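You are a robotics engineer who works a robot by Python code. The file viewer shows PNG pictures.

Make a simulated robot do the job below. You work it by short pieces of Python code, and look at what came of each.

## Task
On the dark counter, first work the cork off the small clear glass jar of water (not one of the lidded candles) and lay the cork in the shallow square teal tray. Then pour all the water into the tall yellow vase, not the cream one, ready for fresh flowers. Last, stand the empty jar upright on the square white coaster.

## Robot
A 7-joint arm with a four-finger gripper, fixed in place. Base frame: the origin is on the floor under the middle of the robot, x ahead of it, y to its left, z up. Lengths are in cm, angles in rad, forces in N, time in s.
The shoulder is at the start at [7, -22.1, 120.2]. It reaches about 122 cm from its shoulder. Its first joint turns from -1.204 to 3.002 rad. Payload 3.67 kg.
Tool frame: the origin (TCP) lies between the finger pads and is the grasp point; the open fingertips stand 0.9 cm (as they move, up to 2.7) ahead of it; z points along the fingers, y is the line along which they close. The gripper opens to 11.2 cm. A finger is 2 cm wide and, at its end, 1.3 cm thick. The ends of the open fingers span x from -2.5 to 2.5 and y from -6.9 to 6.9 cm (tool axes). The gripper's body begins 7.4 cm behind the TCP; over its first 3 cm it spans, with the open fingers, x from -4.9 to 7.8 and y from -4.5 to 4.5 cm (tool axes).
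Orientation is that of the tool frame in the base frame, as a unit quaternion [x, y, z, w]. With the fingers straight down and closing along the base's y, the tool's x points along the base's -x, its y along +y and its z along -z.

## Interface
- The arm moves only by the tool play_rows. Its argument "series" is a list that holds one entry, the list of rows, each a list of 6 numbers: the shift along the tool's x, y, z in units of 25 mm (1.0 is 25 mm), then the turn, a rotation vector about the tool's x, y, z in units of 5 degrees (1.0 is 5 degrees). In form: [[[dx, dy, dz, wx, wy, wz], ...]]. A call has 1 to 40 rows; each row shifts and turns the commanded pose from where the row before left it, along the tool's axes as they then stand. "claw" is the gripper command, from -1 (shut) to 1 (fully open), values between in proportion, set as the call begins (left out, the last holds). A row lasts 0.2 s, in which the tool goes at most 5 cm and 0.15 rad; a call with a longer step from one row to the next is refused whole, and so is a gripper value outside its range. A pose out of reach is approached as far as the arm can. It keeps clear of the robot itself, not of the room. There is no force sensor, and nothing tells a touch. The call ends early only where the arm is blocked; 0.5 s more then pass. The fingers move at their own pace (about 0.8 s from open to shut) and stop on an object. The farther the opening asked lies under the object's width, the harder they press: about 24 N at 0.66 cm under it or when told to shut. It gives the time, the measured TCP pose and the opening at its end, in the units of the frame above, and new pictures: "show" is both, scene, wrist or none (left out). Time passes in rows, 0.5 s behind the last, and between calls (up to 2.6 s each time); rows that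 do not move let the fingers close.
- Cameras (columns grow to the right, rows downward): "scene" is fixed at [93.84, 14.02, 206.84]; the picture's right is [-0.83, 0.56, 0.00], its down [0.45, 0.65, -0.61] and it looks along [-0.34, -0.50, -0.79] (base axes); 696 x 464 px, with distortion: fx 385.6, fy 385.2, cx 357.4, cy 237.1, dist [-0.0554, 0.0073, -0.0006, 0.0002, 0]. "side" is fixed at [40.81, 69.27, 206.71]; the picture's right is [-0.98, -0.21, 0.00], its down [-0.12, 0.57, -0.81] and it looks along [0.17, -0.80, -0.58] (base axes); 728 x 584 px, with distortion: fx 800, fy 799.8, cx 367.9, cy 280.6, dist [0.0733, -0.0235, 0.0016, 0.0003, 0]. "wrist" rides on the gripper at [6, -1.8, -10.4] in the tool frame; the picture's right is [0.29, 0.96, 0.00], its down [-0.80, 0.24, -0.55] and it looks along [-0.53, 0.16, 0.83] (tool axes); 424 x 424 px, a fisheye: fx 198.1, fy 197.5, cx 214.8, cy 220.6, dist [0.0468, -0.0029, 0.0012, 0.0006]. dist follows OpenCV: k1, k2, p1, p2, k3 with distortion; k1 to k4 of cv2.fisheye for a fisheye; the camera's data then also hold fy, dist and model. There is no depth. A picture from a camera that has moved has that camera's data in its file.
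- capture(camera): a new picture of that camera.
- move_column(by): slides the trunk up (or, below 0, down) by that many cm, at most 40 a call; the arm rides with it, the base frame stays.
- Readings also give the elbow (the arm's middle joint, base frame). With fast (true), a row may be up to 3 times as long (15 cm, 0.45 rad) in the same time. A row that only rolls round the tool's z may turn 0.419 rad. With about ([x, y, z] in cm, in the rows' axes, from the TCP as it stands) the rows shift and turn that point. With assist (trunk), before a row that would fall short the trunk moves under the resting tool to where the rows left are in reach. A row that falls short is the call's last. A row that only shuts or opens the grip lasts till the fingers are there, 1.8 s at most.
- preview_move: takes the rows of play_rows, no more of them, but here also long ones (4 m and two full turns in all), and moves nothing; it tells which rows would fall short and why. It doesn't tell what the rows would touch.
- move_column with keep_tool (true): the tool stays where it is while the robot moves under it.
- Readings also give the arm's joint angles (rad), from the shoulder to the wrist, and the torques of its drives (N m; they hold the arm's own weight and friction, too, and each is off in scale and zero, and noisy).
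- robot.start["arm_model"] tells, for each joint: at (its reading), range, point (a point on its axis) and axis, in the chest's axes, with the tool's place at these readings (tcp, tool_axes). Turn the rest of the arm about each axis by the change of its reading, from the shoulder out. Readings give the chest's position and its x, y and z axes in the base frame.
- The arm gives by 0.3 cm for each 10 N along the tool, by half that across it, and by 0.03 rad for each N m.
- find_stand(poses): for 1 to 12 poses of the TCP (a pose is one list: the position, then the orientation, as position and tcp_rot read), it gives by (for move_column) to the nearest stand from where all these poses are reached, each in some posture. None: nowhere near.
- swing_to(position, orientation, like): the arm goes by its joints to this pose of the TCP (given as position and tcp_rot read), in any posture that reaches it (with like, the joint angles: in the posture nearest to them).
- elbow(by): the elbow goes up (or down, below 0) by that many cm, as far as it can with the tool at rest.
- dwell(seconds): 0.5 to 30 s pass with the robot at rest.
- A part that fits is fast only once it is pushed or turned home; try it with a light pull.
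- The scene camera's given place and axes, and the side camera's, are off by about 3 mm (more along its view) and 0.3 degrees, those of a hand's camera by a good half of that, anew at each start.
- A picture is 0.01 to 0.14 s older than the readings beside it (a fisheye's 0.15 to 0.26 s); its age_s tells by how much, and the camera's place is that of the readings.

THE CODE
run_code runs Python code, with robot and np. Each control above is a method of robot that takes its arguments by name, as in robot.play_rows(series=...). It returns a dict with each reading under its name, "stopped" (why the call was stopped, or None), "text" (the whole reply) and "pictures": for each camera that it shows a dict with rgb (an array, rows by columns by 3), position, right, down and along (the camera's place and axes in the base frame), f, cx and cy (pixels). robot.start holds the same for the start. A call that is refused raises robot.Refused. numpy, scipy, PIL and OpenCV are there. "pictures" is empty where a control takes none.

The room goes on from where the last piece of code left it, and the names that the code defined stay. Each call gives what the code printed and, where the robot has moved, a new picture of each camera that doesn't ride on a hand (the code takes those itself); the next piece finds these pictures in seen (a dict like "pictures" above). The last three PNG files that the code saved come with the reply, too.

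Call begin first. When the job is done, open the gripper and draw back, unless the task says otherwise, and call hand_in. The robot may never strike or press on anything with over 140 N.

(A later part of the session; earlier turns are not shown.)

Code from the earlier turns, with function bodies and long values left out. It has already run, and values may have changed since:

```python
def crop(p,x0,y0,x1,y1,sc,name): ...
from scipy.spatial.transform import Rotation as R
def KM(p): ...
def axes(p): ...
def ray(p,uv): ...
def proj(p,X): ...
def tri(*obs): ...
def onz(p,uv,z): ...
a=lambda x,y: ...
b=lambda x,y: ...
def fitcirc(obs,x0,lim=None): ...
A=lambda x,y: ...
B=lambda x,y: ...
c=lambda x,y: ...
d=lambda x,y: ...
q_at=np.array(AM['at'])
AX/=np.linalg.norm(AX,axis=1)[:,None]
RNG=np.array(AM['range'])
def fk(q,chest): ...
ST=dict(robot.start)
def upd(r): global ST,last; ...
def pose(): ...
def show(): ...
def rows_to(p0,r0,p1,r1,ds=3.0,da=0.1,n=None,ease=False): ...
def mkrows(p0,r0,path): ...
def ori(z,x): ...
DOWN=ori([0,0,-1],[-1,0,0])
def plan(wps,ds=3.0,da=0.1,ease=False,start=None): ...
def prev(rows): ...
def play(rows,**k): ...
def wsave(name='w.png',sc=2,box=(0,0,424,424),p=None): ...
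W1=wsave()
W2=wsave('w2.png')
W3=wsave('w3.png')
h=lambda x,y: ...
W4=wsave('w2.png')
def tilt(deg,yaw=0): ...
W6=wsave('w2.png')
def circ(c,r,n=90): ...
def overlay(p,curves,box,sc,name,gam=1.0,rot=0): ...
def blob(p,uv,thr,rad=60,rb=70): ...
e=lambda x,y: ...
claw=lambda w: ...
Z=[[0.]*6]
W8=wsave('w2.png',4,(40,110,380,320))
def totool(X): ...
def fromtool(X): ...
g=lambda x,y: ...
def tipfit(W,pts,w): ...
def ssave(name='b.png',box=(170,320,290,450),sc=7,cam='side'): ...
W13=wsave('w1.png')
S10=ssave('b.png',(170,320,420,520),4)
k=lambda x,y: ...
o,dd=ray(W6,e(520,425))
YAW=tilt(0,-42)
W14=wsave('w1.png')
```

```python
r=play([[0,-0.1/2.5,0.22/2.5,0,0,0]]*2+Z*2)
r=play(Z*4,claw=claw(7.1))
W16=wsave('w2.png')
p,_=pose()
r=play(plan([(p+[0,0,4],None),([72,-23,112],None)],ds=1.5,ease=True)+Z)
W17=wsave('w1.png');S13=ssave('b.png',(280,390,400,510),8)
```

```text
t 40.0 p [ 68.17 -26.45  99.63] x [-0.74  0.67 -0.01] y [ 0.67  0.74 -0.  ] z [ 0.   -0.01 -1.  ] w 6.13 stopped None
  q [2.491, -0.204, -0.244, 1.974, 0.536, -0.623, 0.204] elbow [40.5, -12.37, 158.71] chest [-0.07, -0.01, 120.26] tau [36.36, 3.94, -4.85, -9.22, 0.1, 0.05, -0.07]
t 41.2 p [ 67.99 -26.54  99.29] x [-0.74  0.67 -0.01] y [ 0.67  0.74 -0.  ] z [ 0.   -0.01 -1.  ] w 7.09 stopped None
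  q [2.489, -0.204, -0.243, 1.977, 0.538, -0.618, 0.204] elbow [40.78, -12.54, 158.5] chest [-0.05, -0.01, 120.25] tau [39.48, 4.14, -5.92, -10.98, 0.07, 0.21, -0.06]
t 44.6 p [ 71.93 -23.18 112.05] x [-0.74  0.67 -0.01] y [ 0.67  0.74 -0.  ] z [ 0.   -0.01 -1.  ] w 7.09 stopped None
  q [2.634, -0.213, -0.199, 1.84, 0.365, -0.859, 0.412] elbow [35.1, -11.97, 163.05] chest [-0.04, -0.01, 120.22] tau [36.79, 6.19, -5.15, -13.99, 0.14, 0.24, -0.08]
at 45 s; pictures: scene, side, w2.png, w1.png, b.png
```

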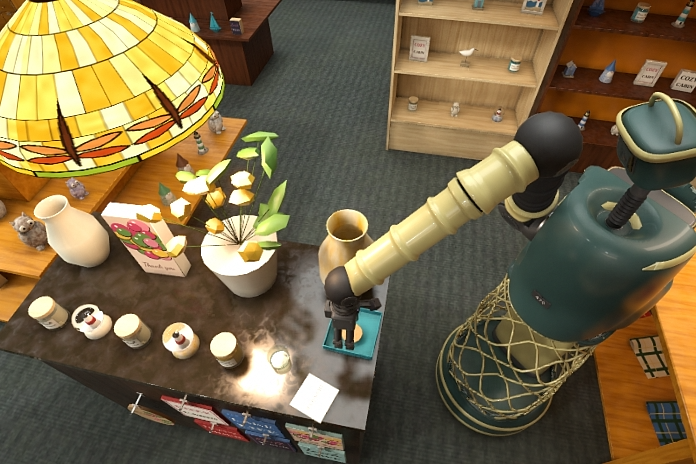

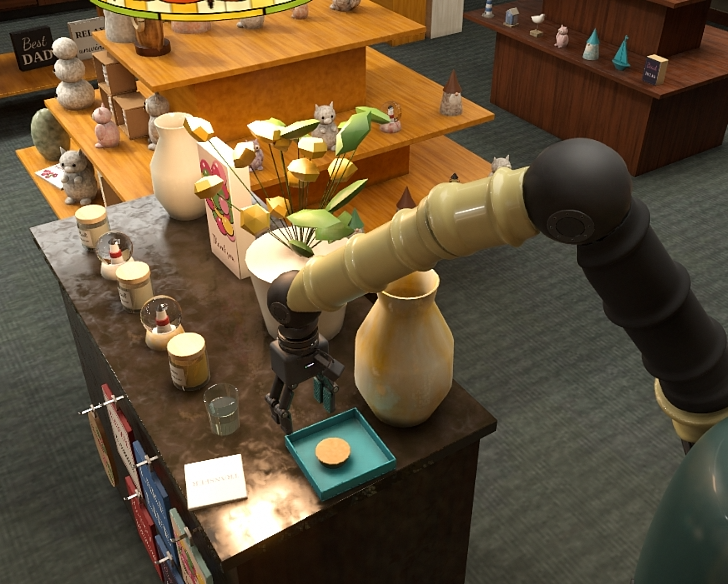

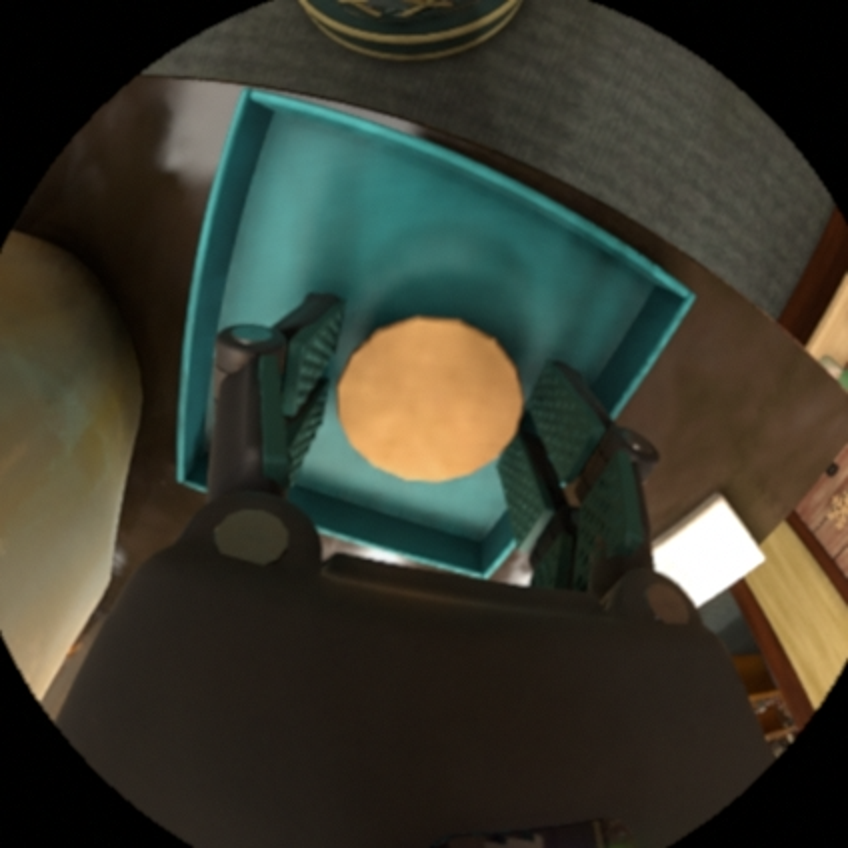

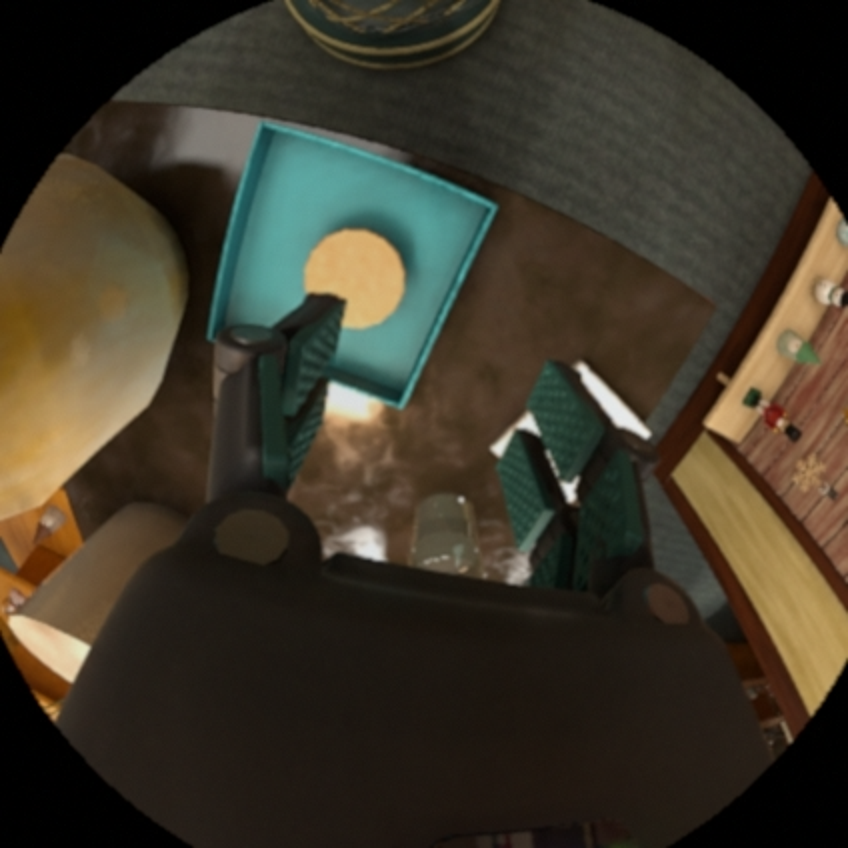

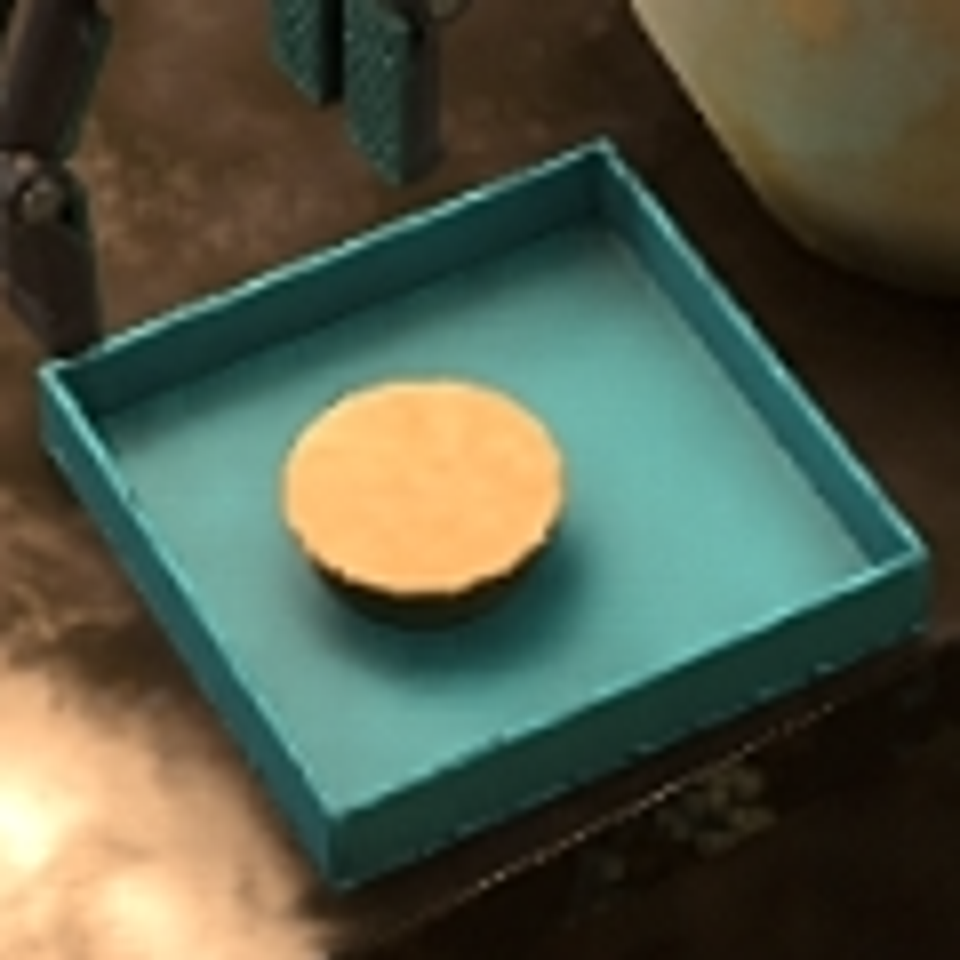

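```python
def side(phi,az,up=True):
    f=np.array([np.cos(np.radians(az)),np.sin(np.radians(az)),0]);t=np.radians(phi);U=np.array([0,0,1.])
    z=np.sin(t)*f-np.cos(t)*U;x=np.cos(t)*f+np.sin(t)*U
    return ori(z,x if up else -x)
def ikpath(path,q,chest):
    out=[];q=np.array(q,float)
    for p,r in path:
        for it in range(30):
            t,Rm,P=fk(q,chest)
            e=np.r_[(p-t)/30,(r*R.from_matrix(Rm).inv()).as_rotvec()]
            if np.linalg.norm(e)<1e-4:break
            J=np.zeros((6,7));Rc=np.eye(3)
            for i in range(7):
                ax=Rc@AX[i];J[:,i]=np.r_[np.cross(ax,t-P[i])/30,ax];Rc=Rc@R.from_rotvec(AX[i]*(q[i]-q_at[i])).as_matrix()
            q=q+J.T@np.linalg.solve(J@J.T+1e-4*np.eye(6),e)
        out.append(q.copy())
    return np.array(out)
VC=np.array([58.05,-43.5,125.5]);JAR=np.array([90.05,-30.3,96.0]);JH=8.0;JR=3.05
def pourpose(th,az,phi,hg,off=1.2,extra=0,up=True,fw=0.7):
    f=np.array([np.cos(np.radians(az)),np.sin(np.radians(az)),0]);U=np.array([0,0,1.]);t=np.radians(th)
    ax=np.sin(t)*f+np.cos(t)*U;n=np.cos(t)*f-np.sin(t)*U
    hh=1.3+np.logaddexp(0,JH*np.cos(t)*2)/2
    lip=VC-off*f+U*(hh+extra)
    r=side(phi-th,az,up)
    return lip-JR*n-(JH-hg)*ax-fw*r.as_matrix()[:,2],r
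chest=np.array(ST['chest position'])
for up in (True,False):
  for azp in (-95,-115):
    p,r=pose();phi=70;azg=-60
    W_=[([82,-18,114],side(0,-120 if up else -60,up)),([84,-20,112],side(0,azg,up)),([85,-22,106],side(phi,azg,up)),([89.7,-29.7,100.5],side(phi,azg,up)),([85,-26,115],side(phi,azg,up)),([70,-28,133],side(phi,azp,up))]+[pourpose(t,azp,phi,4.3,up=up) for t in (0,30,60,90,120)]
    q=ST['joint angles'];print(up,azp)
    for P,Rr in W_:
        q=ikpath(rows_to(p,r,np.array(P,float),Rr),q,chest)[-1];p,r=np.array(P,float),Rr
        Q=fk(q,chest)[2];print('  ',p,q,'elb',Q[3].round(),'wr',Q[5].round(),'LIM' if ((q<RNG[:,0])|(q>RNG[:,1])).any() else '')
```

```text
True -95
   [ 82. -18. 114.] [ 2.5   0.09  0.18  1.54 -0.22 -0.99 -0.83] elb [ 41. -26. 160.] wr [ 82. -18. 136.] 
   [ 84. -20. 112.] [ 2.4   0.28  0.39  1.5  -0.54 -1.06 -1.69] elb [ 43. -35. 155.] wr [ 84. -20. 134.] 
   [ 85. -22. 106.] [ 2.3  -0.65 -0.26  1.73 -1.12 -0.66 -0.74] elb [ 41.   8. 145.] wr [ 75.  -4. 114.] LIM
   [ 89.7 -29.7 100.5] [ 2.11 -0.55 -0.41  1.63 -1.23 -0.6  -0.65] elb [ 47.   4. 140.] wr [ 79. -12. 108.] LIM
   [ 85. -26. 115.] [ 2.43 -0.58 -0.26  1.77 -1.13 -0.63 -0.86] elb [ 38.   6. 151.] wr [ 75.  -8. 123.] LIM
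   [ 70. -28. 133.] [ 2.72 -0.51 -0.17  1.76 -0.73 -1.25 -1.15] elb [ 29.   3. 160.] wr [ 72.  -7. 141.] LIM
   [ 58.48 -38.61 131.34] [ 2.85 -0.49 -0.25  2.09 -0.85 -1.01 -1.07] elb [ 24.   1. 164.] wr [ 60. -18. 139.] LIM
   [ 58.59 -37.38 132.59] [ 3.   -0.16 -0.14  2.   -0.59 -1.09 -1.31] elb [ 18. -14. 171.] wr [ 60. -23. 150.] LIM
   [ 58.58 -37.47 132.28] [ 3.08  0.17 -0.11  1.93 -0.36 -1.15 -1.45] elb [ 14. -31. 171.] wr [ 59. -34. 154.] LIM
   [ 58.46 -38.86 130.85] [ 3.12  0.5  -0.11  1.89 -0.16 -1.18 -1.56] elb [ 12. -48. 165.] wr [ 58. -46. 152.] LIM
   [ 58.25 -41.17 131.74] [ 3.17  0.83 -0.13  1.84  0.05 -1.26 -1.63] elb [ 10. -61. 155.] wr [ 57. -58. 146.] LIM
True -115
   [ 82. -18. 114.] [ 2.5   0.09  0.18  1.54 -0.22 -0.99 -0.83] elb [ 41. -26. 160.] wr [ 82. -18. 136.] 
   [ 84. -20. 112.] [ 2.4   0.28  0.39  1.5  -0.54 -1.06 -1.69] elb [ 43. -35. 155.] wr [ 84. -20. 134.] 
   [ 85. -22. 106.] [ 2.3  -0.65 -0.26  1.73 -1.12 -0.66 -0.74] elb [ 41.   8. 145.] wr [ 75.  -4. 114.] LIM
   [ 89.7 -29.7 100.5] [ 2.11 -0.55 -0.41  1.63 -1.23 -0.6  -0.65] elb [ 47.   4. 140.] wr [ 79. -12. 108.] LIM
   [ 85. -26. 115.] [ 2.43 -0.58 -0.26  1.77 -1.13 -0.63 -0.86] elb [ 38.   6. 151.] wr [ 75.  -8. 123.] LIM
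   [ 70. -28. 133.] [ 2.58 -0.47 -0.26  1.58 -0.59 -1.57 -1.11] elb [ 35.   1. 158.] wr [ 79.  -9. 141.] LIM
   [ 60.12 -39.05 131.34] [ 2.69 -0.42 -0.33  1.89 -0.69 -1.34 -1.05] elb [ 31.  -2. 162.] wr [ 69. -20. 139.] LIM
   [ 60.65 -37.93 132.59] [ 2.87 -0.2  -0.23  1.84 -0.44 -1.29 -1.16] elb [ 24. -13. 169.] wr [ 67. -25. 150.] 
   [ 60.61 -38.02 132.28] [ 3.    0.08 -0.18  1.85 -0.23 -1.19 -1.23] elb [ 18. -27. 171.] wr [ 62. -35. 154.] LIM
   [ 60.02 -39.28 130.85] [ 3.12  0.41 -0.19  1.91 -0.06 -1.05 -1.33] elb [ 11. -43. 168.] wr [ 57. -46. 152.] LIM
   [ 59.04 -41.38 131.74] [ 3.29  0.77 -0.24  1.95  0.09 -0.98 -1.45] elb [  5. -59. 157.] wr [ 52. -57. 146.] LIM
False -95
   [ 82. -18. 114.] [ 2.48 -0.3  -0.27  1.54  0.47 -1.04  0.76] elb [ 40.  -7. 158.] wr [ 82. -18. 136.] 
   [ 84. -20. 112.] [ 2.43 -0.27 -0.29  1.5   0.46 -1.03  0.75] elb [ 43.  -9. 156.] wr [ 84. -20. 134.] 
   [ 85. -22. 106.] [ 1.84 -1.04 -1.07  1.73  0.15 -0.39  1.45] elb [ 36.  21. 126.] wr [ 75.  -4. 114.] LIM
   [ 89.7 -29.7 100.5] [ 1.68 -0.88 -1.17  1.63  0.1  -0.31  1.52] elb [ 43.  16. 123.] wr [ 79. -12. 108.] LIM
   [ 85. -26. 115.] [ 2.05 -0.97 -0.97  1.77  0.15 -0.36  1.3 ] elb [ 36.  19. 133.] wr [ 75.  -8. 123.] LIM
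   [ 70. -28. 133.] [ 2.23 -1.   -1.1   1.76  0.08 -1.04  1.31] elb [ 32.  20. 138.] wr [ 72.  -7. 141.] LIM
   [ 58.48 -38.61 131.34] [ 2.3  -1.01 -1.1   2.09  0.09 -0.73  1.21] elb [ 31.  20. 139.] wr [ 60. -18. 139.] LIM
   [ 58.59 -37.38 132.59] [ 2.6  -0.8  -0.9   2.    0.37 -0.99  0.92] elb [ 29.  13. 152.] wr [ 60. -23. 150.] LIM
   [ 58.58 -37.47 132.28] [ 2.74 -0.53 -0.81  1.93  0.54 -1.23  0.8 ] elb [ 27.   2. 162.] wr [ 59. -34. 154.] LIM
   [ 58.46 -38.86 130.85] [ 2.79 -0.23 -0.75  1.89  0.69 -1.42  0.72] elb [ 27. -13. 167.] wr [ 58. -46. 152.] 
   [ 58.25 -41.17 131.74] [ 2.81  0.07 -0.71  1.84  0.81 -1.65  0.71] elb [ 26. -28. 168.] wr [ 57. -58. 146.] 
False -115
   [ 82. -18. 114.] [ 2.48 -0.3  -0.27  1.54  0.47 -1.04  0.76] elb [ 40.  -7. 158.] wr [ 82. -18. 136.] 
   [ 84. -20. 112.] [ 2.43 -0.27 -0.29  1.5   0.46 -1.03  0.75] elb [ 43.  -9. 156.] wr [ 84. -20. 134.] 
   [ 85. -22. 106.] [ 1.84 -1.04 -1.07  1.73  0.15 -0.39  1.45] elb [ 36.  21. 126.] wr [ 75.  -4. 114.] LIM
   [ 89.7 -29.7 100.5] [ 1.68 -0.88 -1.17  1.63  0.1  -0.31  1.52] elb [ 43.  16. 123.] wr [ 79. -12. 108.] LIM
   [ 85. -26. 115.] [ 2.05 -0.97 -0.97  1.77  0.15 -0.36  1.3 ] elb [ 36.  19. 133.] wr [ 75.  -8. 123.] LIM
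   [ 70. -28. 133.] [ 2.11 -0.89 -1.19  1.58  0.03 -1.41  1.46] elb [ 38.  16. 137.] wr [ 79.  -9. 141.] LIM
   [ 60.12 -39.05 131.34] [ 2.15 -0.89 -1.2   1.89  0.02 -1.11  1.41] elb [ 37.  16. 139.] wr [ 69. -20. 139.] LIM
   [ 60.65 -37.93 132.59] [ 2.4  -0.76 -1.07  1.84  0.34 -1.25  1.2 ] elb [ 35.  11. 149.] wr [ 67. -25. 150.] LIM
   [ 60.61 -38.02 132.28] [ 2.59 -0.57 -0.96  1.85  0.62 -1.35  1.07] elb [ 33.   3. 158.] wr [ 62. -35. 154.] LIM
   [ 60.02 -39.28 130.85] [ 2.71 -0.32 -0.87  1.91  0.86 -1.43  0.94] elb [ 30.  -8. 165.] wr [ 57. -46. 152.] 
   [ 59.04 -41.38 131.74] [ 2.81 -0.04 -0.82  1.95  1.05 -1.55  0.83] elb [ 26. -23. 169.] wr [ 52. -57. 146.]
at 45 s; pictures: none, as the robot has not moved
```

```python
r=upd(robot.move_column(by=15,keep_tool=True));show()
def prevw(W_,ds=4.5,da=0.14):
    p,r=pose();rows=[]
    pr=(p,r);path=[]
    for P,Rr in W_:
        path+=rows_to(*pr,np.array(P,float),Rr,n=(1 if True else None));pr=path[-1]
    rows=mkrows(p,r,path);return prev(rows)
phi=70;azg=-60
for azp in (-80,-95,-115):
    W_=[([82,-18,114],side(0,-150)),([84,-20,112],side(20,-90)),([85,-22,106],side(phi,azg)),([89.7,-29.7,100.5],side(phi,azg)),([85,-26,115],side(phi,azg)),([70,-28,133],side(phi,azp))]+[pourpose(t,azp,phi,4.3) for t in (0,30,60,90,120,135)]
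    prevw(W_)
```

```text
t 47.4 p [ 71.91 -23.2  112.  ] x [-0.74  0.67 -0.01] y [ 0.67  0.74 -0.  ] z [ 0.   -0.01 -1.  ] w 7.09 stopped None
  q [2.431, -0.175, -0.159, 1.88, 0.41, -0.607, 0.379] elbow [43.24, -13.62, 171.79] chest [0.06, -0.09, 135.1] tau [42.25, 4.25, -4.86, -11.26, 0.05, 0.13, -0.04]
12 rows: every row is in reach
12 rows: every row is in reach
12 rows: every row is in reach
at 47 s; pictures: scene, side
```

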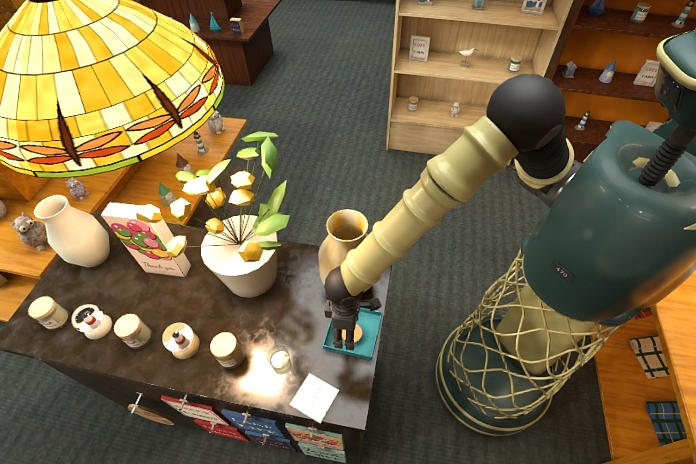

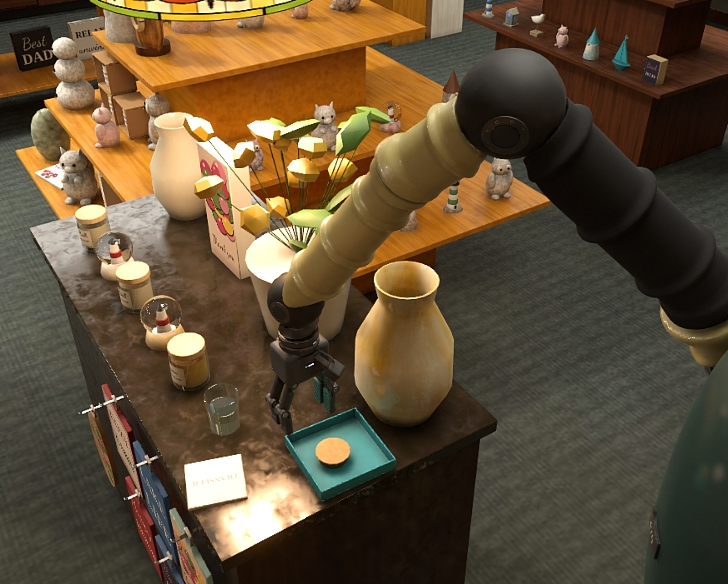

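```python
azp=-100
rows=plan([([80,-18,116],side(0,-160)),([82,-18,116],side(25,-100)),([78,-22,121],side(70,azp))],ds=3,da=0.13)
print(len(rows));r=play(rows)
rows=plan([([69,-26,133],side(70,azp)),pourpose(0,azp,70,4.3,extra=2)],ds=3,da=0.13)
r=play(rows+Z*2)
V1=wsave('w1.png')
```

```text
25
t 52.8 p [ 78.17 -21.96 121.24] x [-0.06 -0.34  0.94] y [-0.98  0.17  0.  ] z [-0.16 -0.92 -0.35] w 7.09 stopped None
  q [2.232, -0.237, 0.14, 1.513, -0.988, -1.545, -0.634] elbow [49.26, -9.37, 163.33] chest [0.05, -0.1, 135.06] tau [47.75, 8.42, -2.2, -12.88, -0.87, -1.18, -0.05]
t 55.9 p [ 58.82 -38.54 133.47] x [-0.06 -0.34  0.94] y [-0.98  0.18  0.  ] z [-0.17 -0.93 -0.34] w 7.09 stopped None
  q [2.667, -0.035, 0.065, 2.107, -1.175, -1.405, -0.552] elbow [34.13, -20.3, 179.59] chest [0.04, -0.12, 135.06] tau [32.72, 1.19, -1.1, -11.4, -0.78, -1.3, -0.04]
at 56 s; pictures: scene, side, w1.png
```

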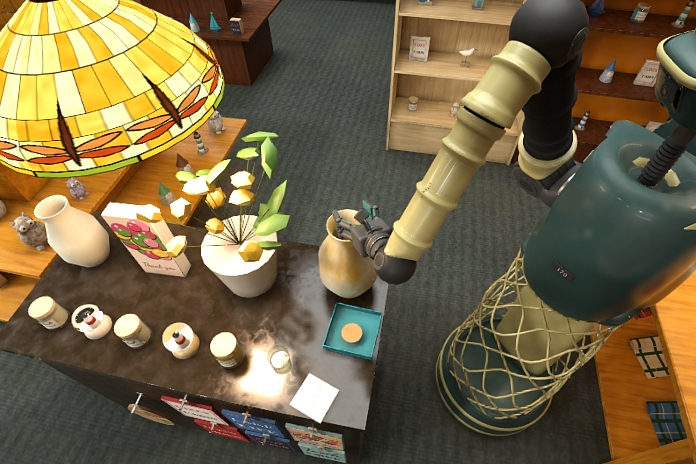

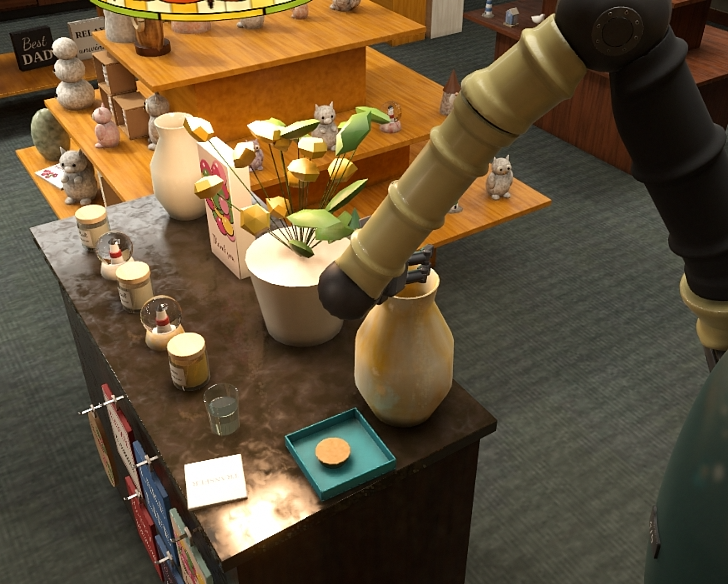

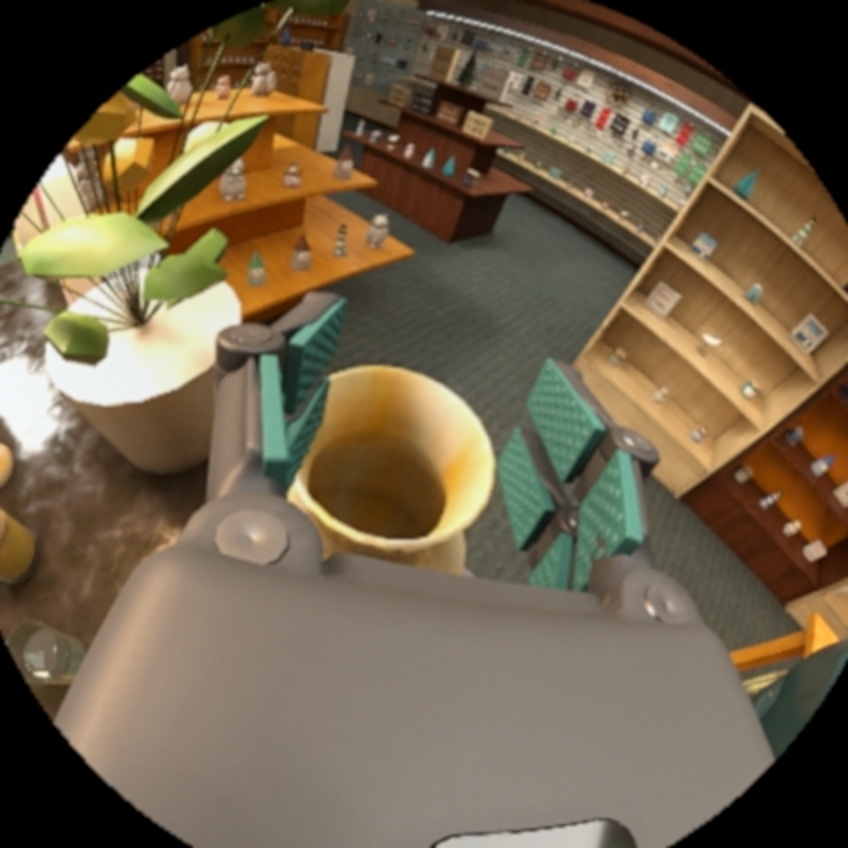

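```python
def pourrows(ths,extra=0,**k):
    p,r=pose();return mkrows(p,r,[pourpose(t,azp,70,4.3,extra=extra,**k) for t in ths])
r=play(pourrows(np.arange(6,61,6),extra=2)+Z*2);V2=wsave('w1.png')
r=play(pourrows(np.arange(66,91,6),extra=2)+Z*2);V3=wsave('w2.png')
r=play(pourrows(np.arange(96,121,6),extra=2)+Z*2);V4=wsave('w3.png')
```

```text
t 59.2 p [ 59.13 -37.33 134.08] x [-0.17 -0.97  0.18] y [-0.99  0.17 -0.  ] z [-0.03 -0.18 -0.98] w 7.09 stopped None
  q [2.929, 0.574, 0.161, 2.063, -0.862, -1.157, -0.88] elbow [20.15, -49.74, 177.27] chest [-0.03, -0.22, 135.13] tau [25.14, -19.14, 9.07, -13.09, -0.18, -0.02, -0.06]
t 61.0 p [ 58.75 -38.99 132.79] x [-0.16 -0.92 -0.35] y [-0.98  0.18 -0.  ] z [ 0.07  0.34 -0.94] w 7.09 stopped None
  q [2.965, 1.11, 0.281, 2.039, -0.853, -1.211, -0.916] elbow [14.56, -68.41, 158.39] chest [0.02, -0.12, 135.32] tau [21.43, -33.22, 15.1, -9.01, 0.45, 0.59, 0.02]
t 63.5 p [ 58.4  -41.12 134.02] x [-0.11 -0.63 -0.77] y [-0.99  0.17  0.  ] z [ 0.13  0.75 -0.64] w 7.09 stopped None
  q [2.819, 1.52, 0.562, 1.965, -0.71, -1.271, -1.004] elbow [11.31, -73.76, 138.04] chest [0.04, -0.13, 134.91] tau [19.57, -38.27, 17.81, -3.63, 1.13, 0.91, -0.05]
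at 64 s; pictures: scene, side, w1.png, w2.png, w3.png
```

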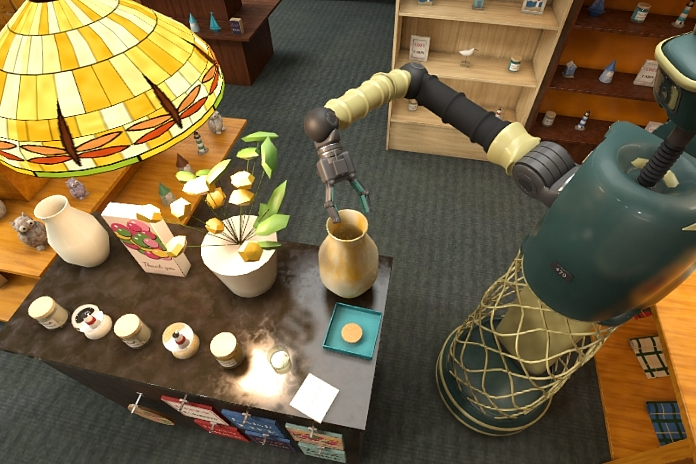

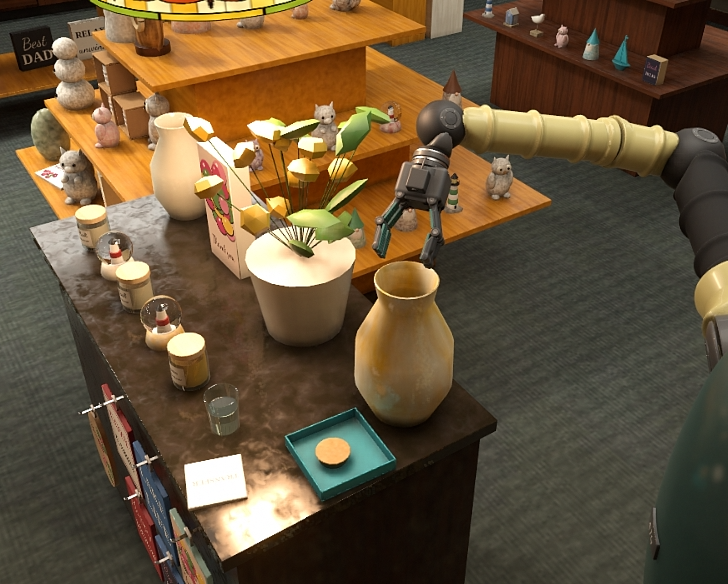

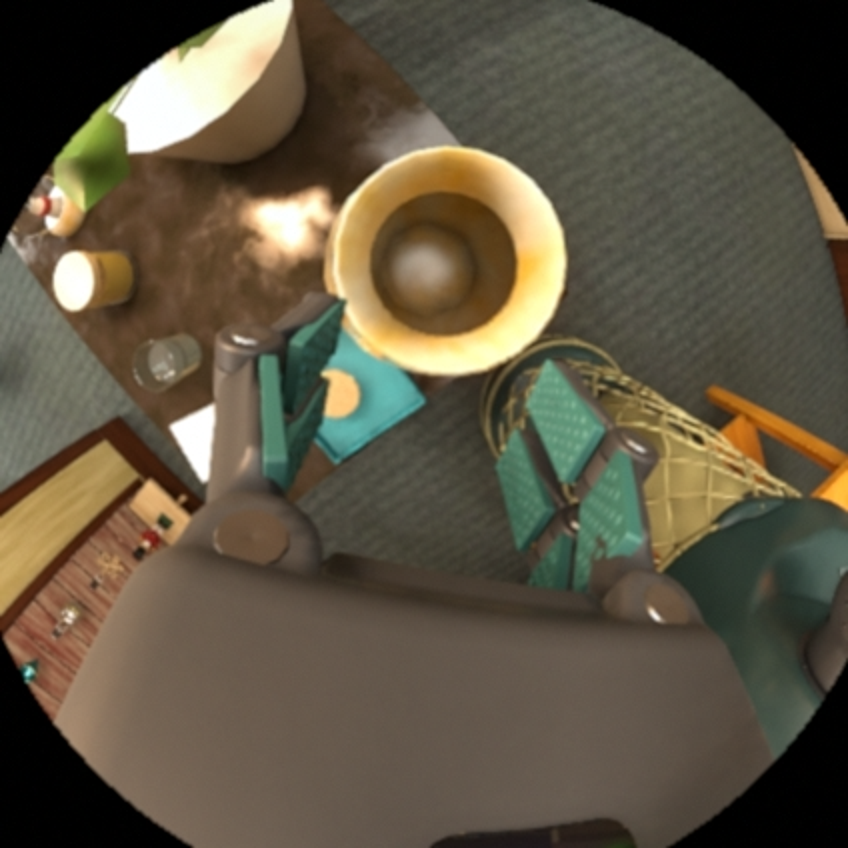

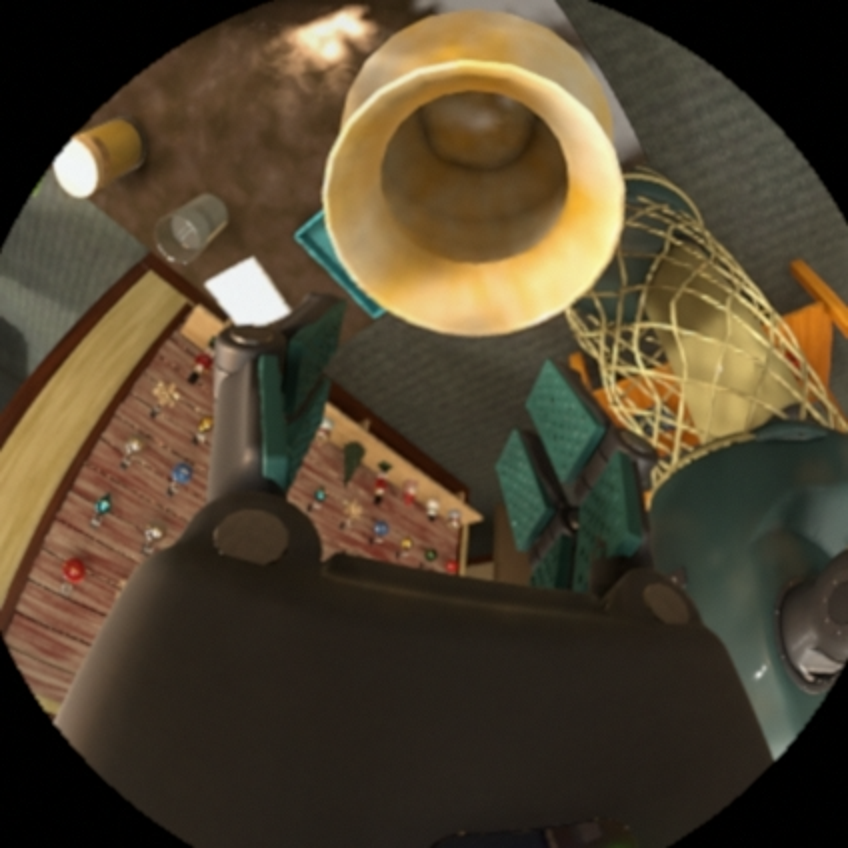

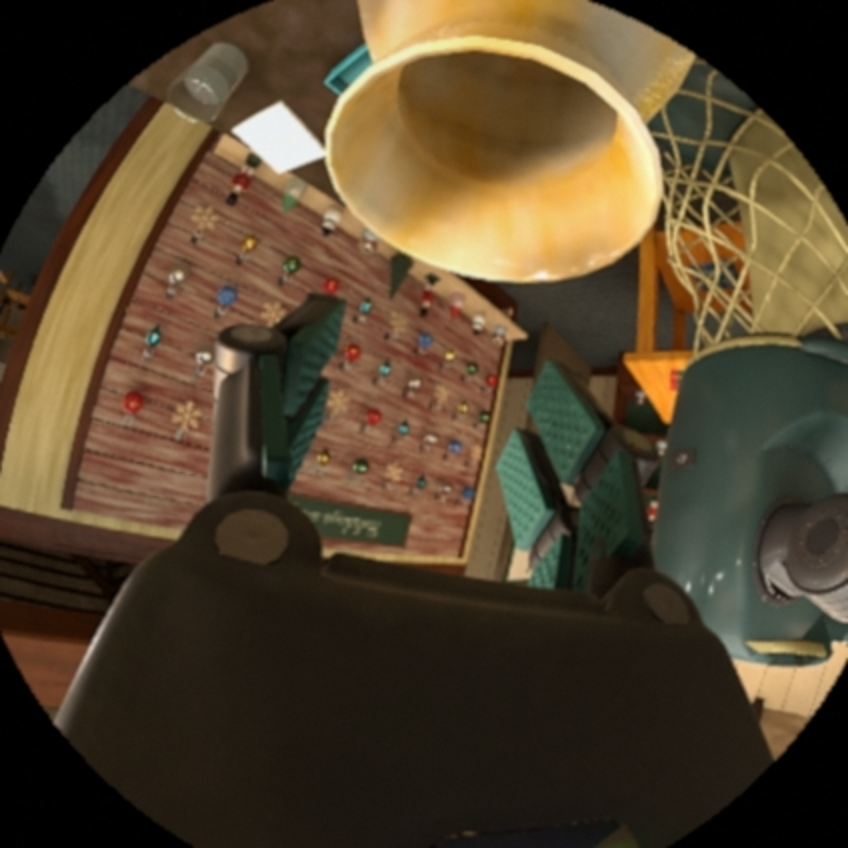

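```python
H=lambda L:[h(*u) for u in L]
vo=[(V1,H([(380,366),(495,470),(400,550),(450,390)])),(V2,H([(450,146),(566,260),(450,375),(333,260)])),(V3,H([(475,61),(625,200),(480,336),(323,200)])),(V4,H([(470,36),(662,185),(530,280),(324,155)]))]
vf=fitcirc(vo,[58,-43.5,125.5,5.8]);print(vf)
vn=fitcirc([(V2,H([(445,191),(518,262),(445,335),(371,262)])),(V3,H([(475,90),(569,180),(475,263),(381,175)])),(V1,H([(375,433),(445,495),(308,480)]))],[58,-43.5,122,4.3]);print(vn)
r=play(pourrows(np.arange(113,-1,-7.06),extra=2))
r=upd(robot.move_column(by=3.5,keep_tool=True));show()
rows=plan([([69,-26,133],side(70,azp)),([79,-20,120],side(70,-80)),([84.5,-20.5,105],side(70,-60))],ds=3,da=0.13)
prev(rows)
r=play(rows+Z*2,claw=1.0)
J1=wsave('w1.png')
```

```text
(array([ 58.43, -42.76, 126.18,   5.6 ]), np.float64(1.947258318004657))
(array([ 58.36, -42.78, 120.99,   4.42]), np.float64(1.0033866048132802))
t 68.1 p [ 59.05 -38.66 133.12] x [-0.06 -0.34  0.94] y [-0.98  0.18 -0.  ] z [-0.17 -0.92 -0.34] w 7.09 stopped None
  q [2.606, 0.274, 0.278, 2.103, -1.346, -1.723, -0.443] elbow [35.64, -35.33, 176.43] chest [0.09, -0.06, 135.2] tau [33.84, -5.85, 5.26, -10.61, -0.7, -1.31, 0.01]
t 69.3 p [ 59.1  -38.69 133.09] x [-0.06 -0.34  0.94] y [-0.98  0.18 -0.  ] z [-0.17 -0.92 -0.34] w 7.09 stopped None
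  q [2.55, 0.264, 0.267, 2.107, -1.354, -1.691, -0.389] elbow [37.97, -34.66, 178.36] chest [-0.07, 0.0, 138.56] tau [35.75, -4.83, 5.14, -10.04, -0.55, -1.37, -0.07]
18 rows: every row is in reach
t 74.2 p [ 84.34 -20.6  105.03] x [ 0.17 -0.29  0.94] y [-0.87 -0.5  -0.  ] z [ 0.47 -0.81 -0.34] w 11.2 stopped None
  q [1.974, -0.141, 0.239, 1.616, -1.777, -1.295, -0.407] elbow [55.7, -13.82, 155.43] chest [0.02, 0.0, 138.62] tau [50.16, 5.04, 1.37, -9.19, -0.54, -1.28, -0.04]
at 74 s; pictures: scene, side, w1.png
```

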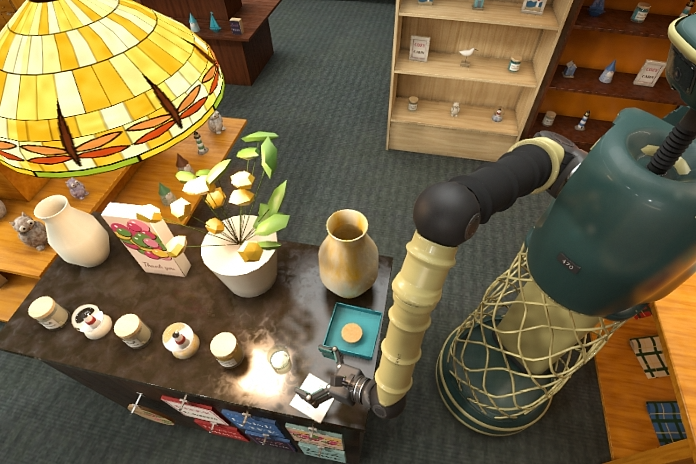

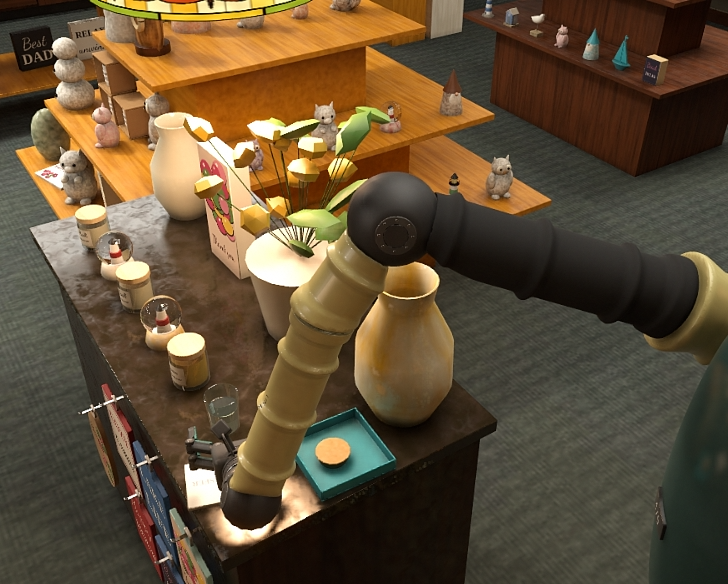

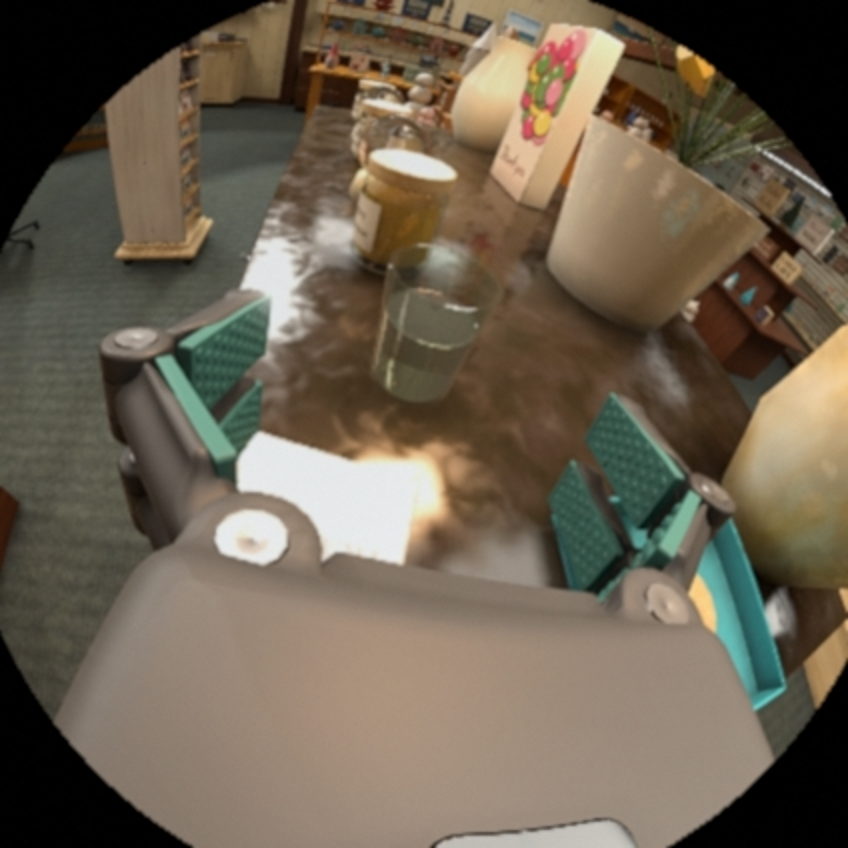

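```python
VC=np.array([58.4,-42.8,126.2])
def jarc(c=JAR): return [circ(c+[0,0,JH],JR),circ(c,JR),circ(c+[0,0,5.3],2.8)]
overlay(J1,jarc(),(165,105,275,220),8,'w1.png',0.8)
r=play(plan([([87.2,-25.3,102.0],side(70,-60))],ds=1.5,ease=True)+Z*2)
J2=robot.capture(camera='wrist')['pictures']['wrist']
overlay(J2,jarc(),(150,105,290,255),7,'w2.png',0.8)
```

```text
t 76.4 p [ 87.38 -25.5  101.99] x [ 0.17 -0.29  0.94] y [-0.87 -0.5  -0.  ] z [ 0.47 -0.81 -0.34] w 11.2 stopped None
  q [1.906, -0.089, 0.19, 1.536, -1.838, -1.248, -0.422] elbow [57.0, -16.95, 151.98] chest [0.02, -0.01, 138.67] tau [51.64, 2.85, 1.11, -9.62, -0.65, -1.26, 0.04]
at 76 s; pictures: scene, side, w1.png, w2.png
```

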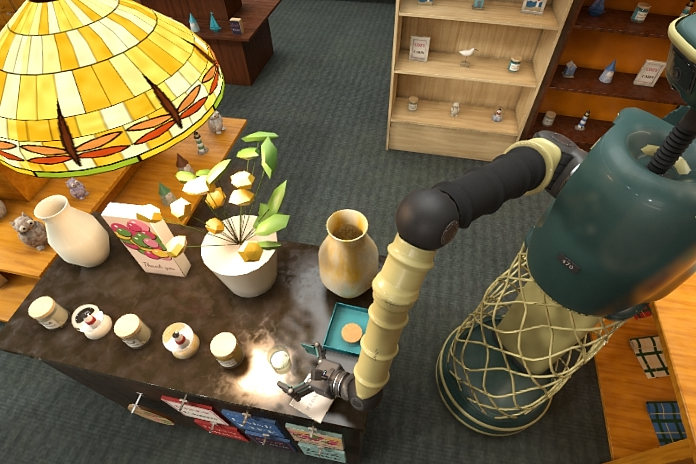

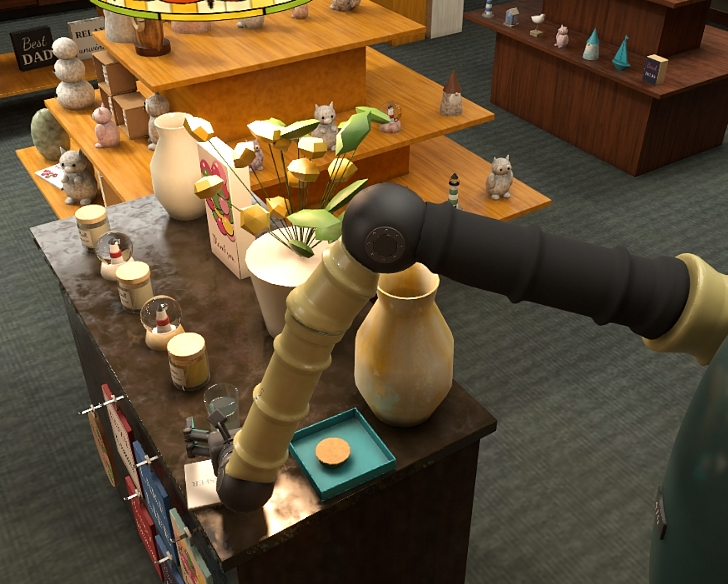

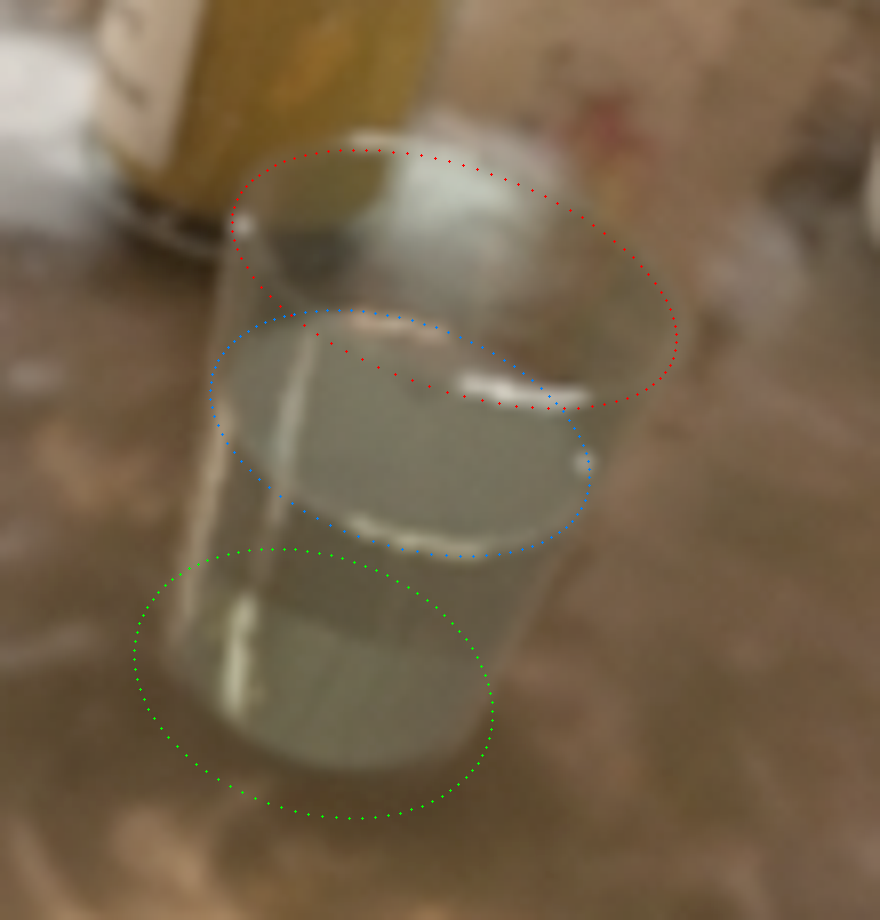

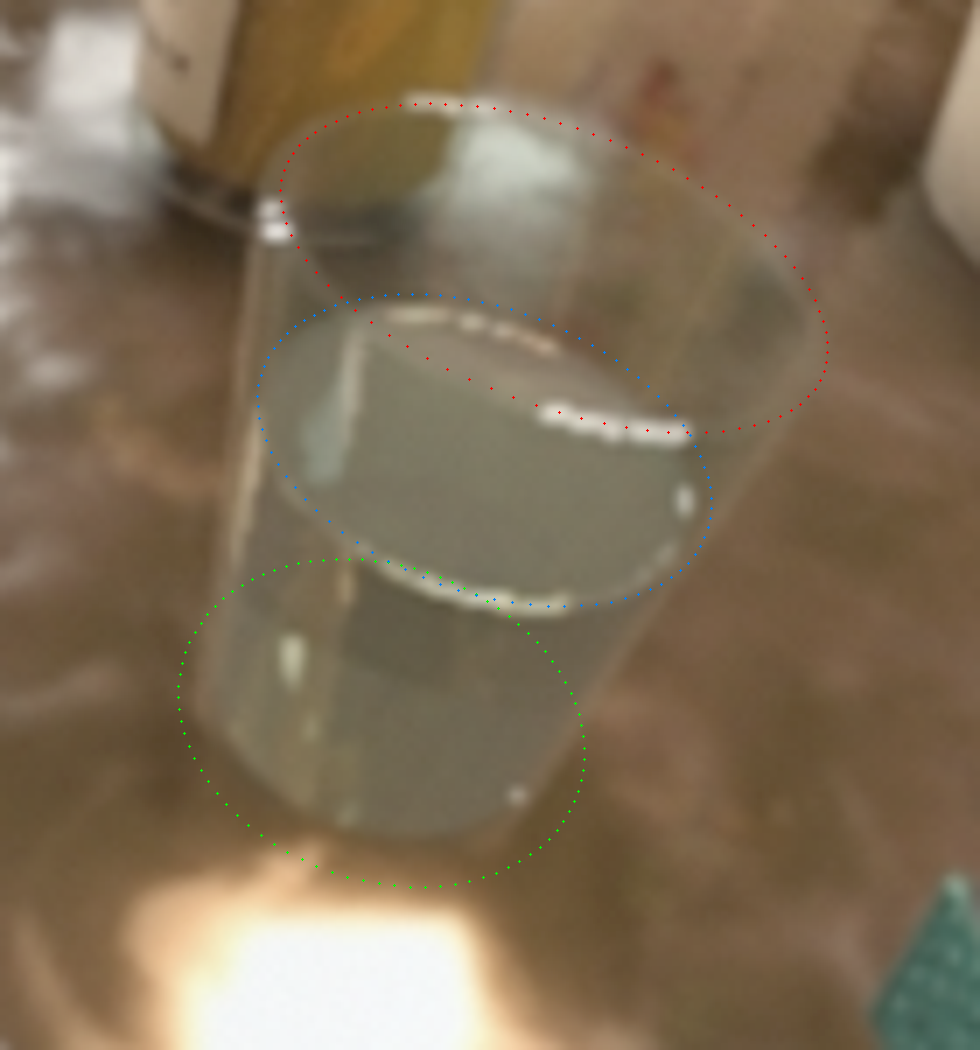

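```python
G=side(70,-60);gp=np.array([90.1,-30.25,100.35])-0.7*G.as_matrix()[:,2]
r=play(plan([(gp,G)],ds=1.2,ease=True)+Z*2,claw=claw(9.5))
J3=robot.capture(camera='wrist')['pictures']['wrist']
overlay(J3,jarc(),(100,90,330,300),4,'w1.png',0.8);print(gp,totool([90.1,-30.25,100.35]))
```

```text
t 78.5 p [ 89.7  -29.66 100.58] x [ 0.18 -0.3   0.94] y [-0.86 -0.5   0.  ] z [ 0.47 -0.81 -0.35] w 9.48 stopped None
  q [1.874, -0.045, 0.155, 1.475, -1.868, -1.197, -0.457] elbow [57.47, -19.27, 150.46] chest [0.15, -0.07, 138.43] tau [52.63, 2.37, 0.84, -10.2, -0.63, -1.23, 0.01]
[ 89.77 -29.68 100.59] [ 0.03 -0.05  0.75]
at 79 s; pictures: scene, side, w1.png
```

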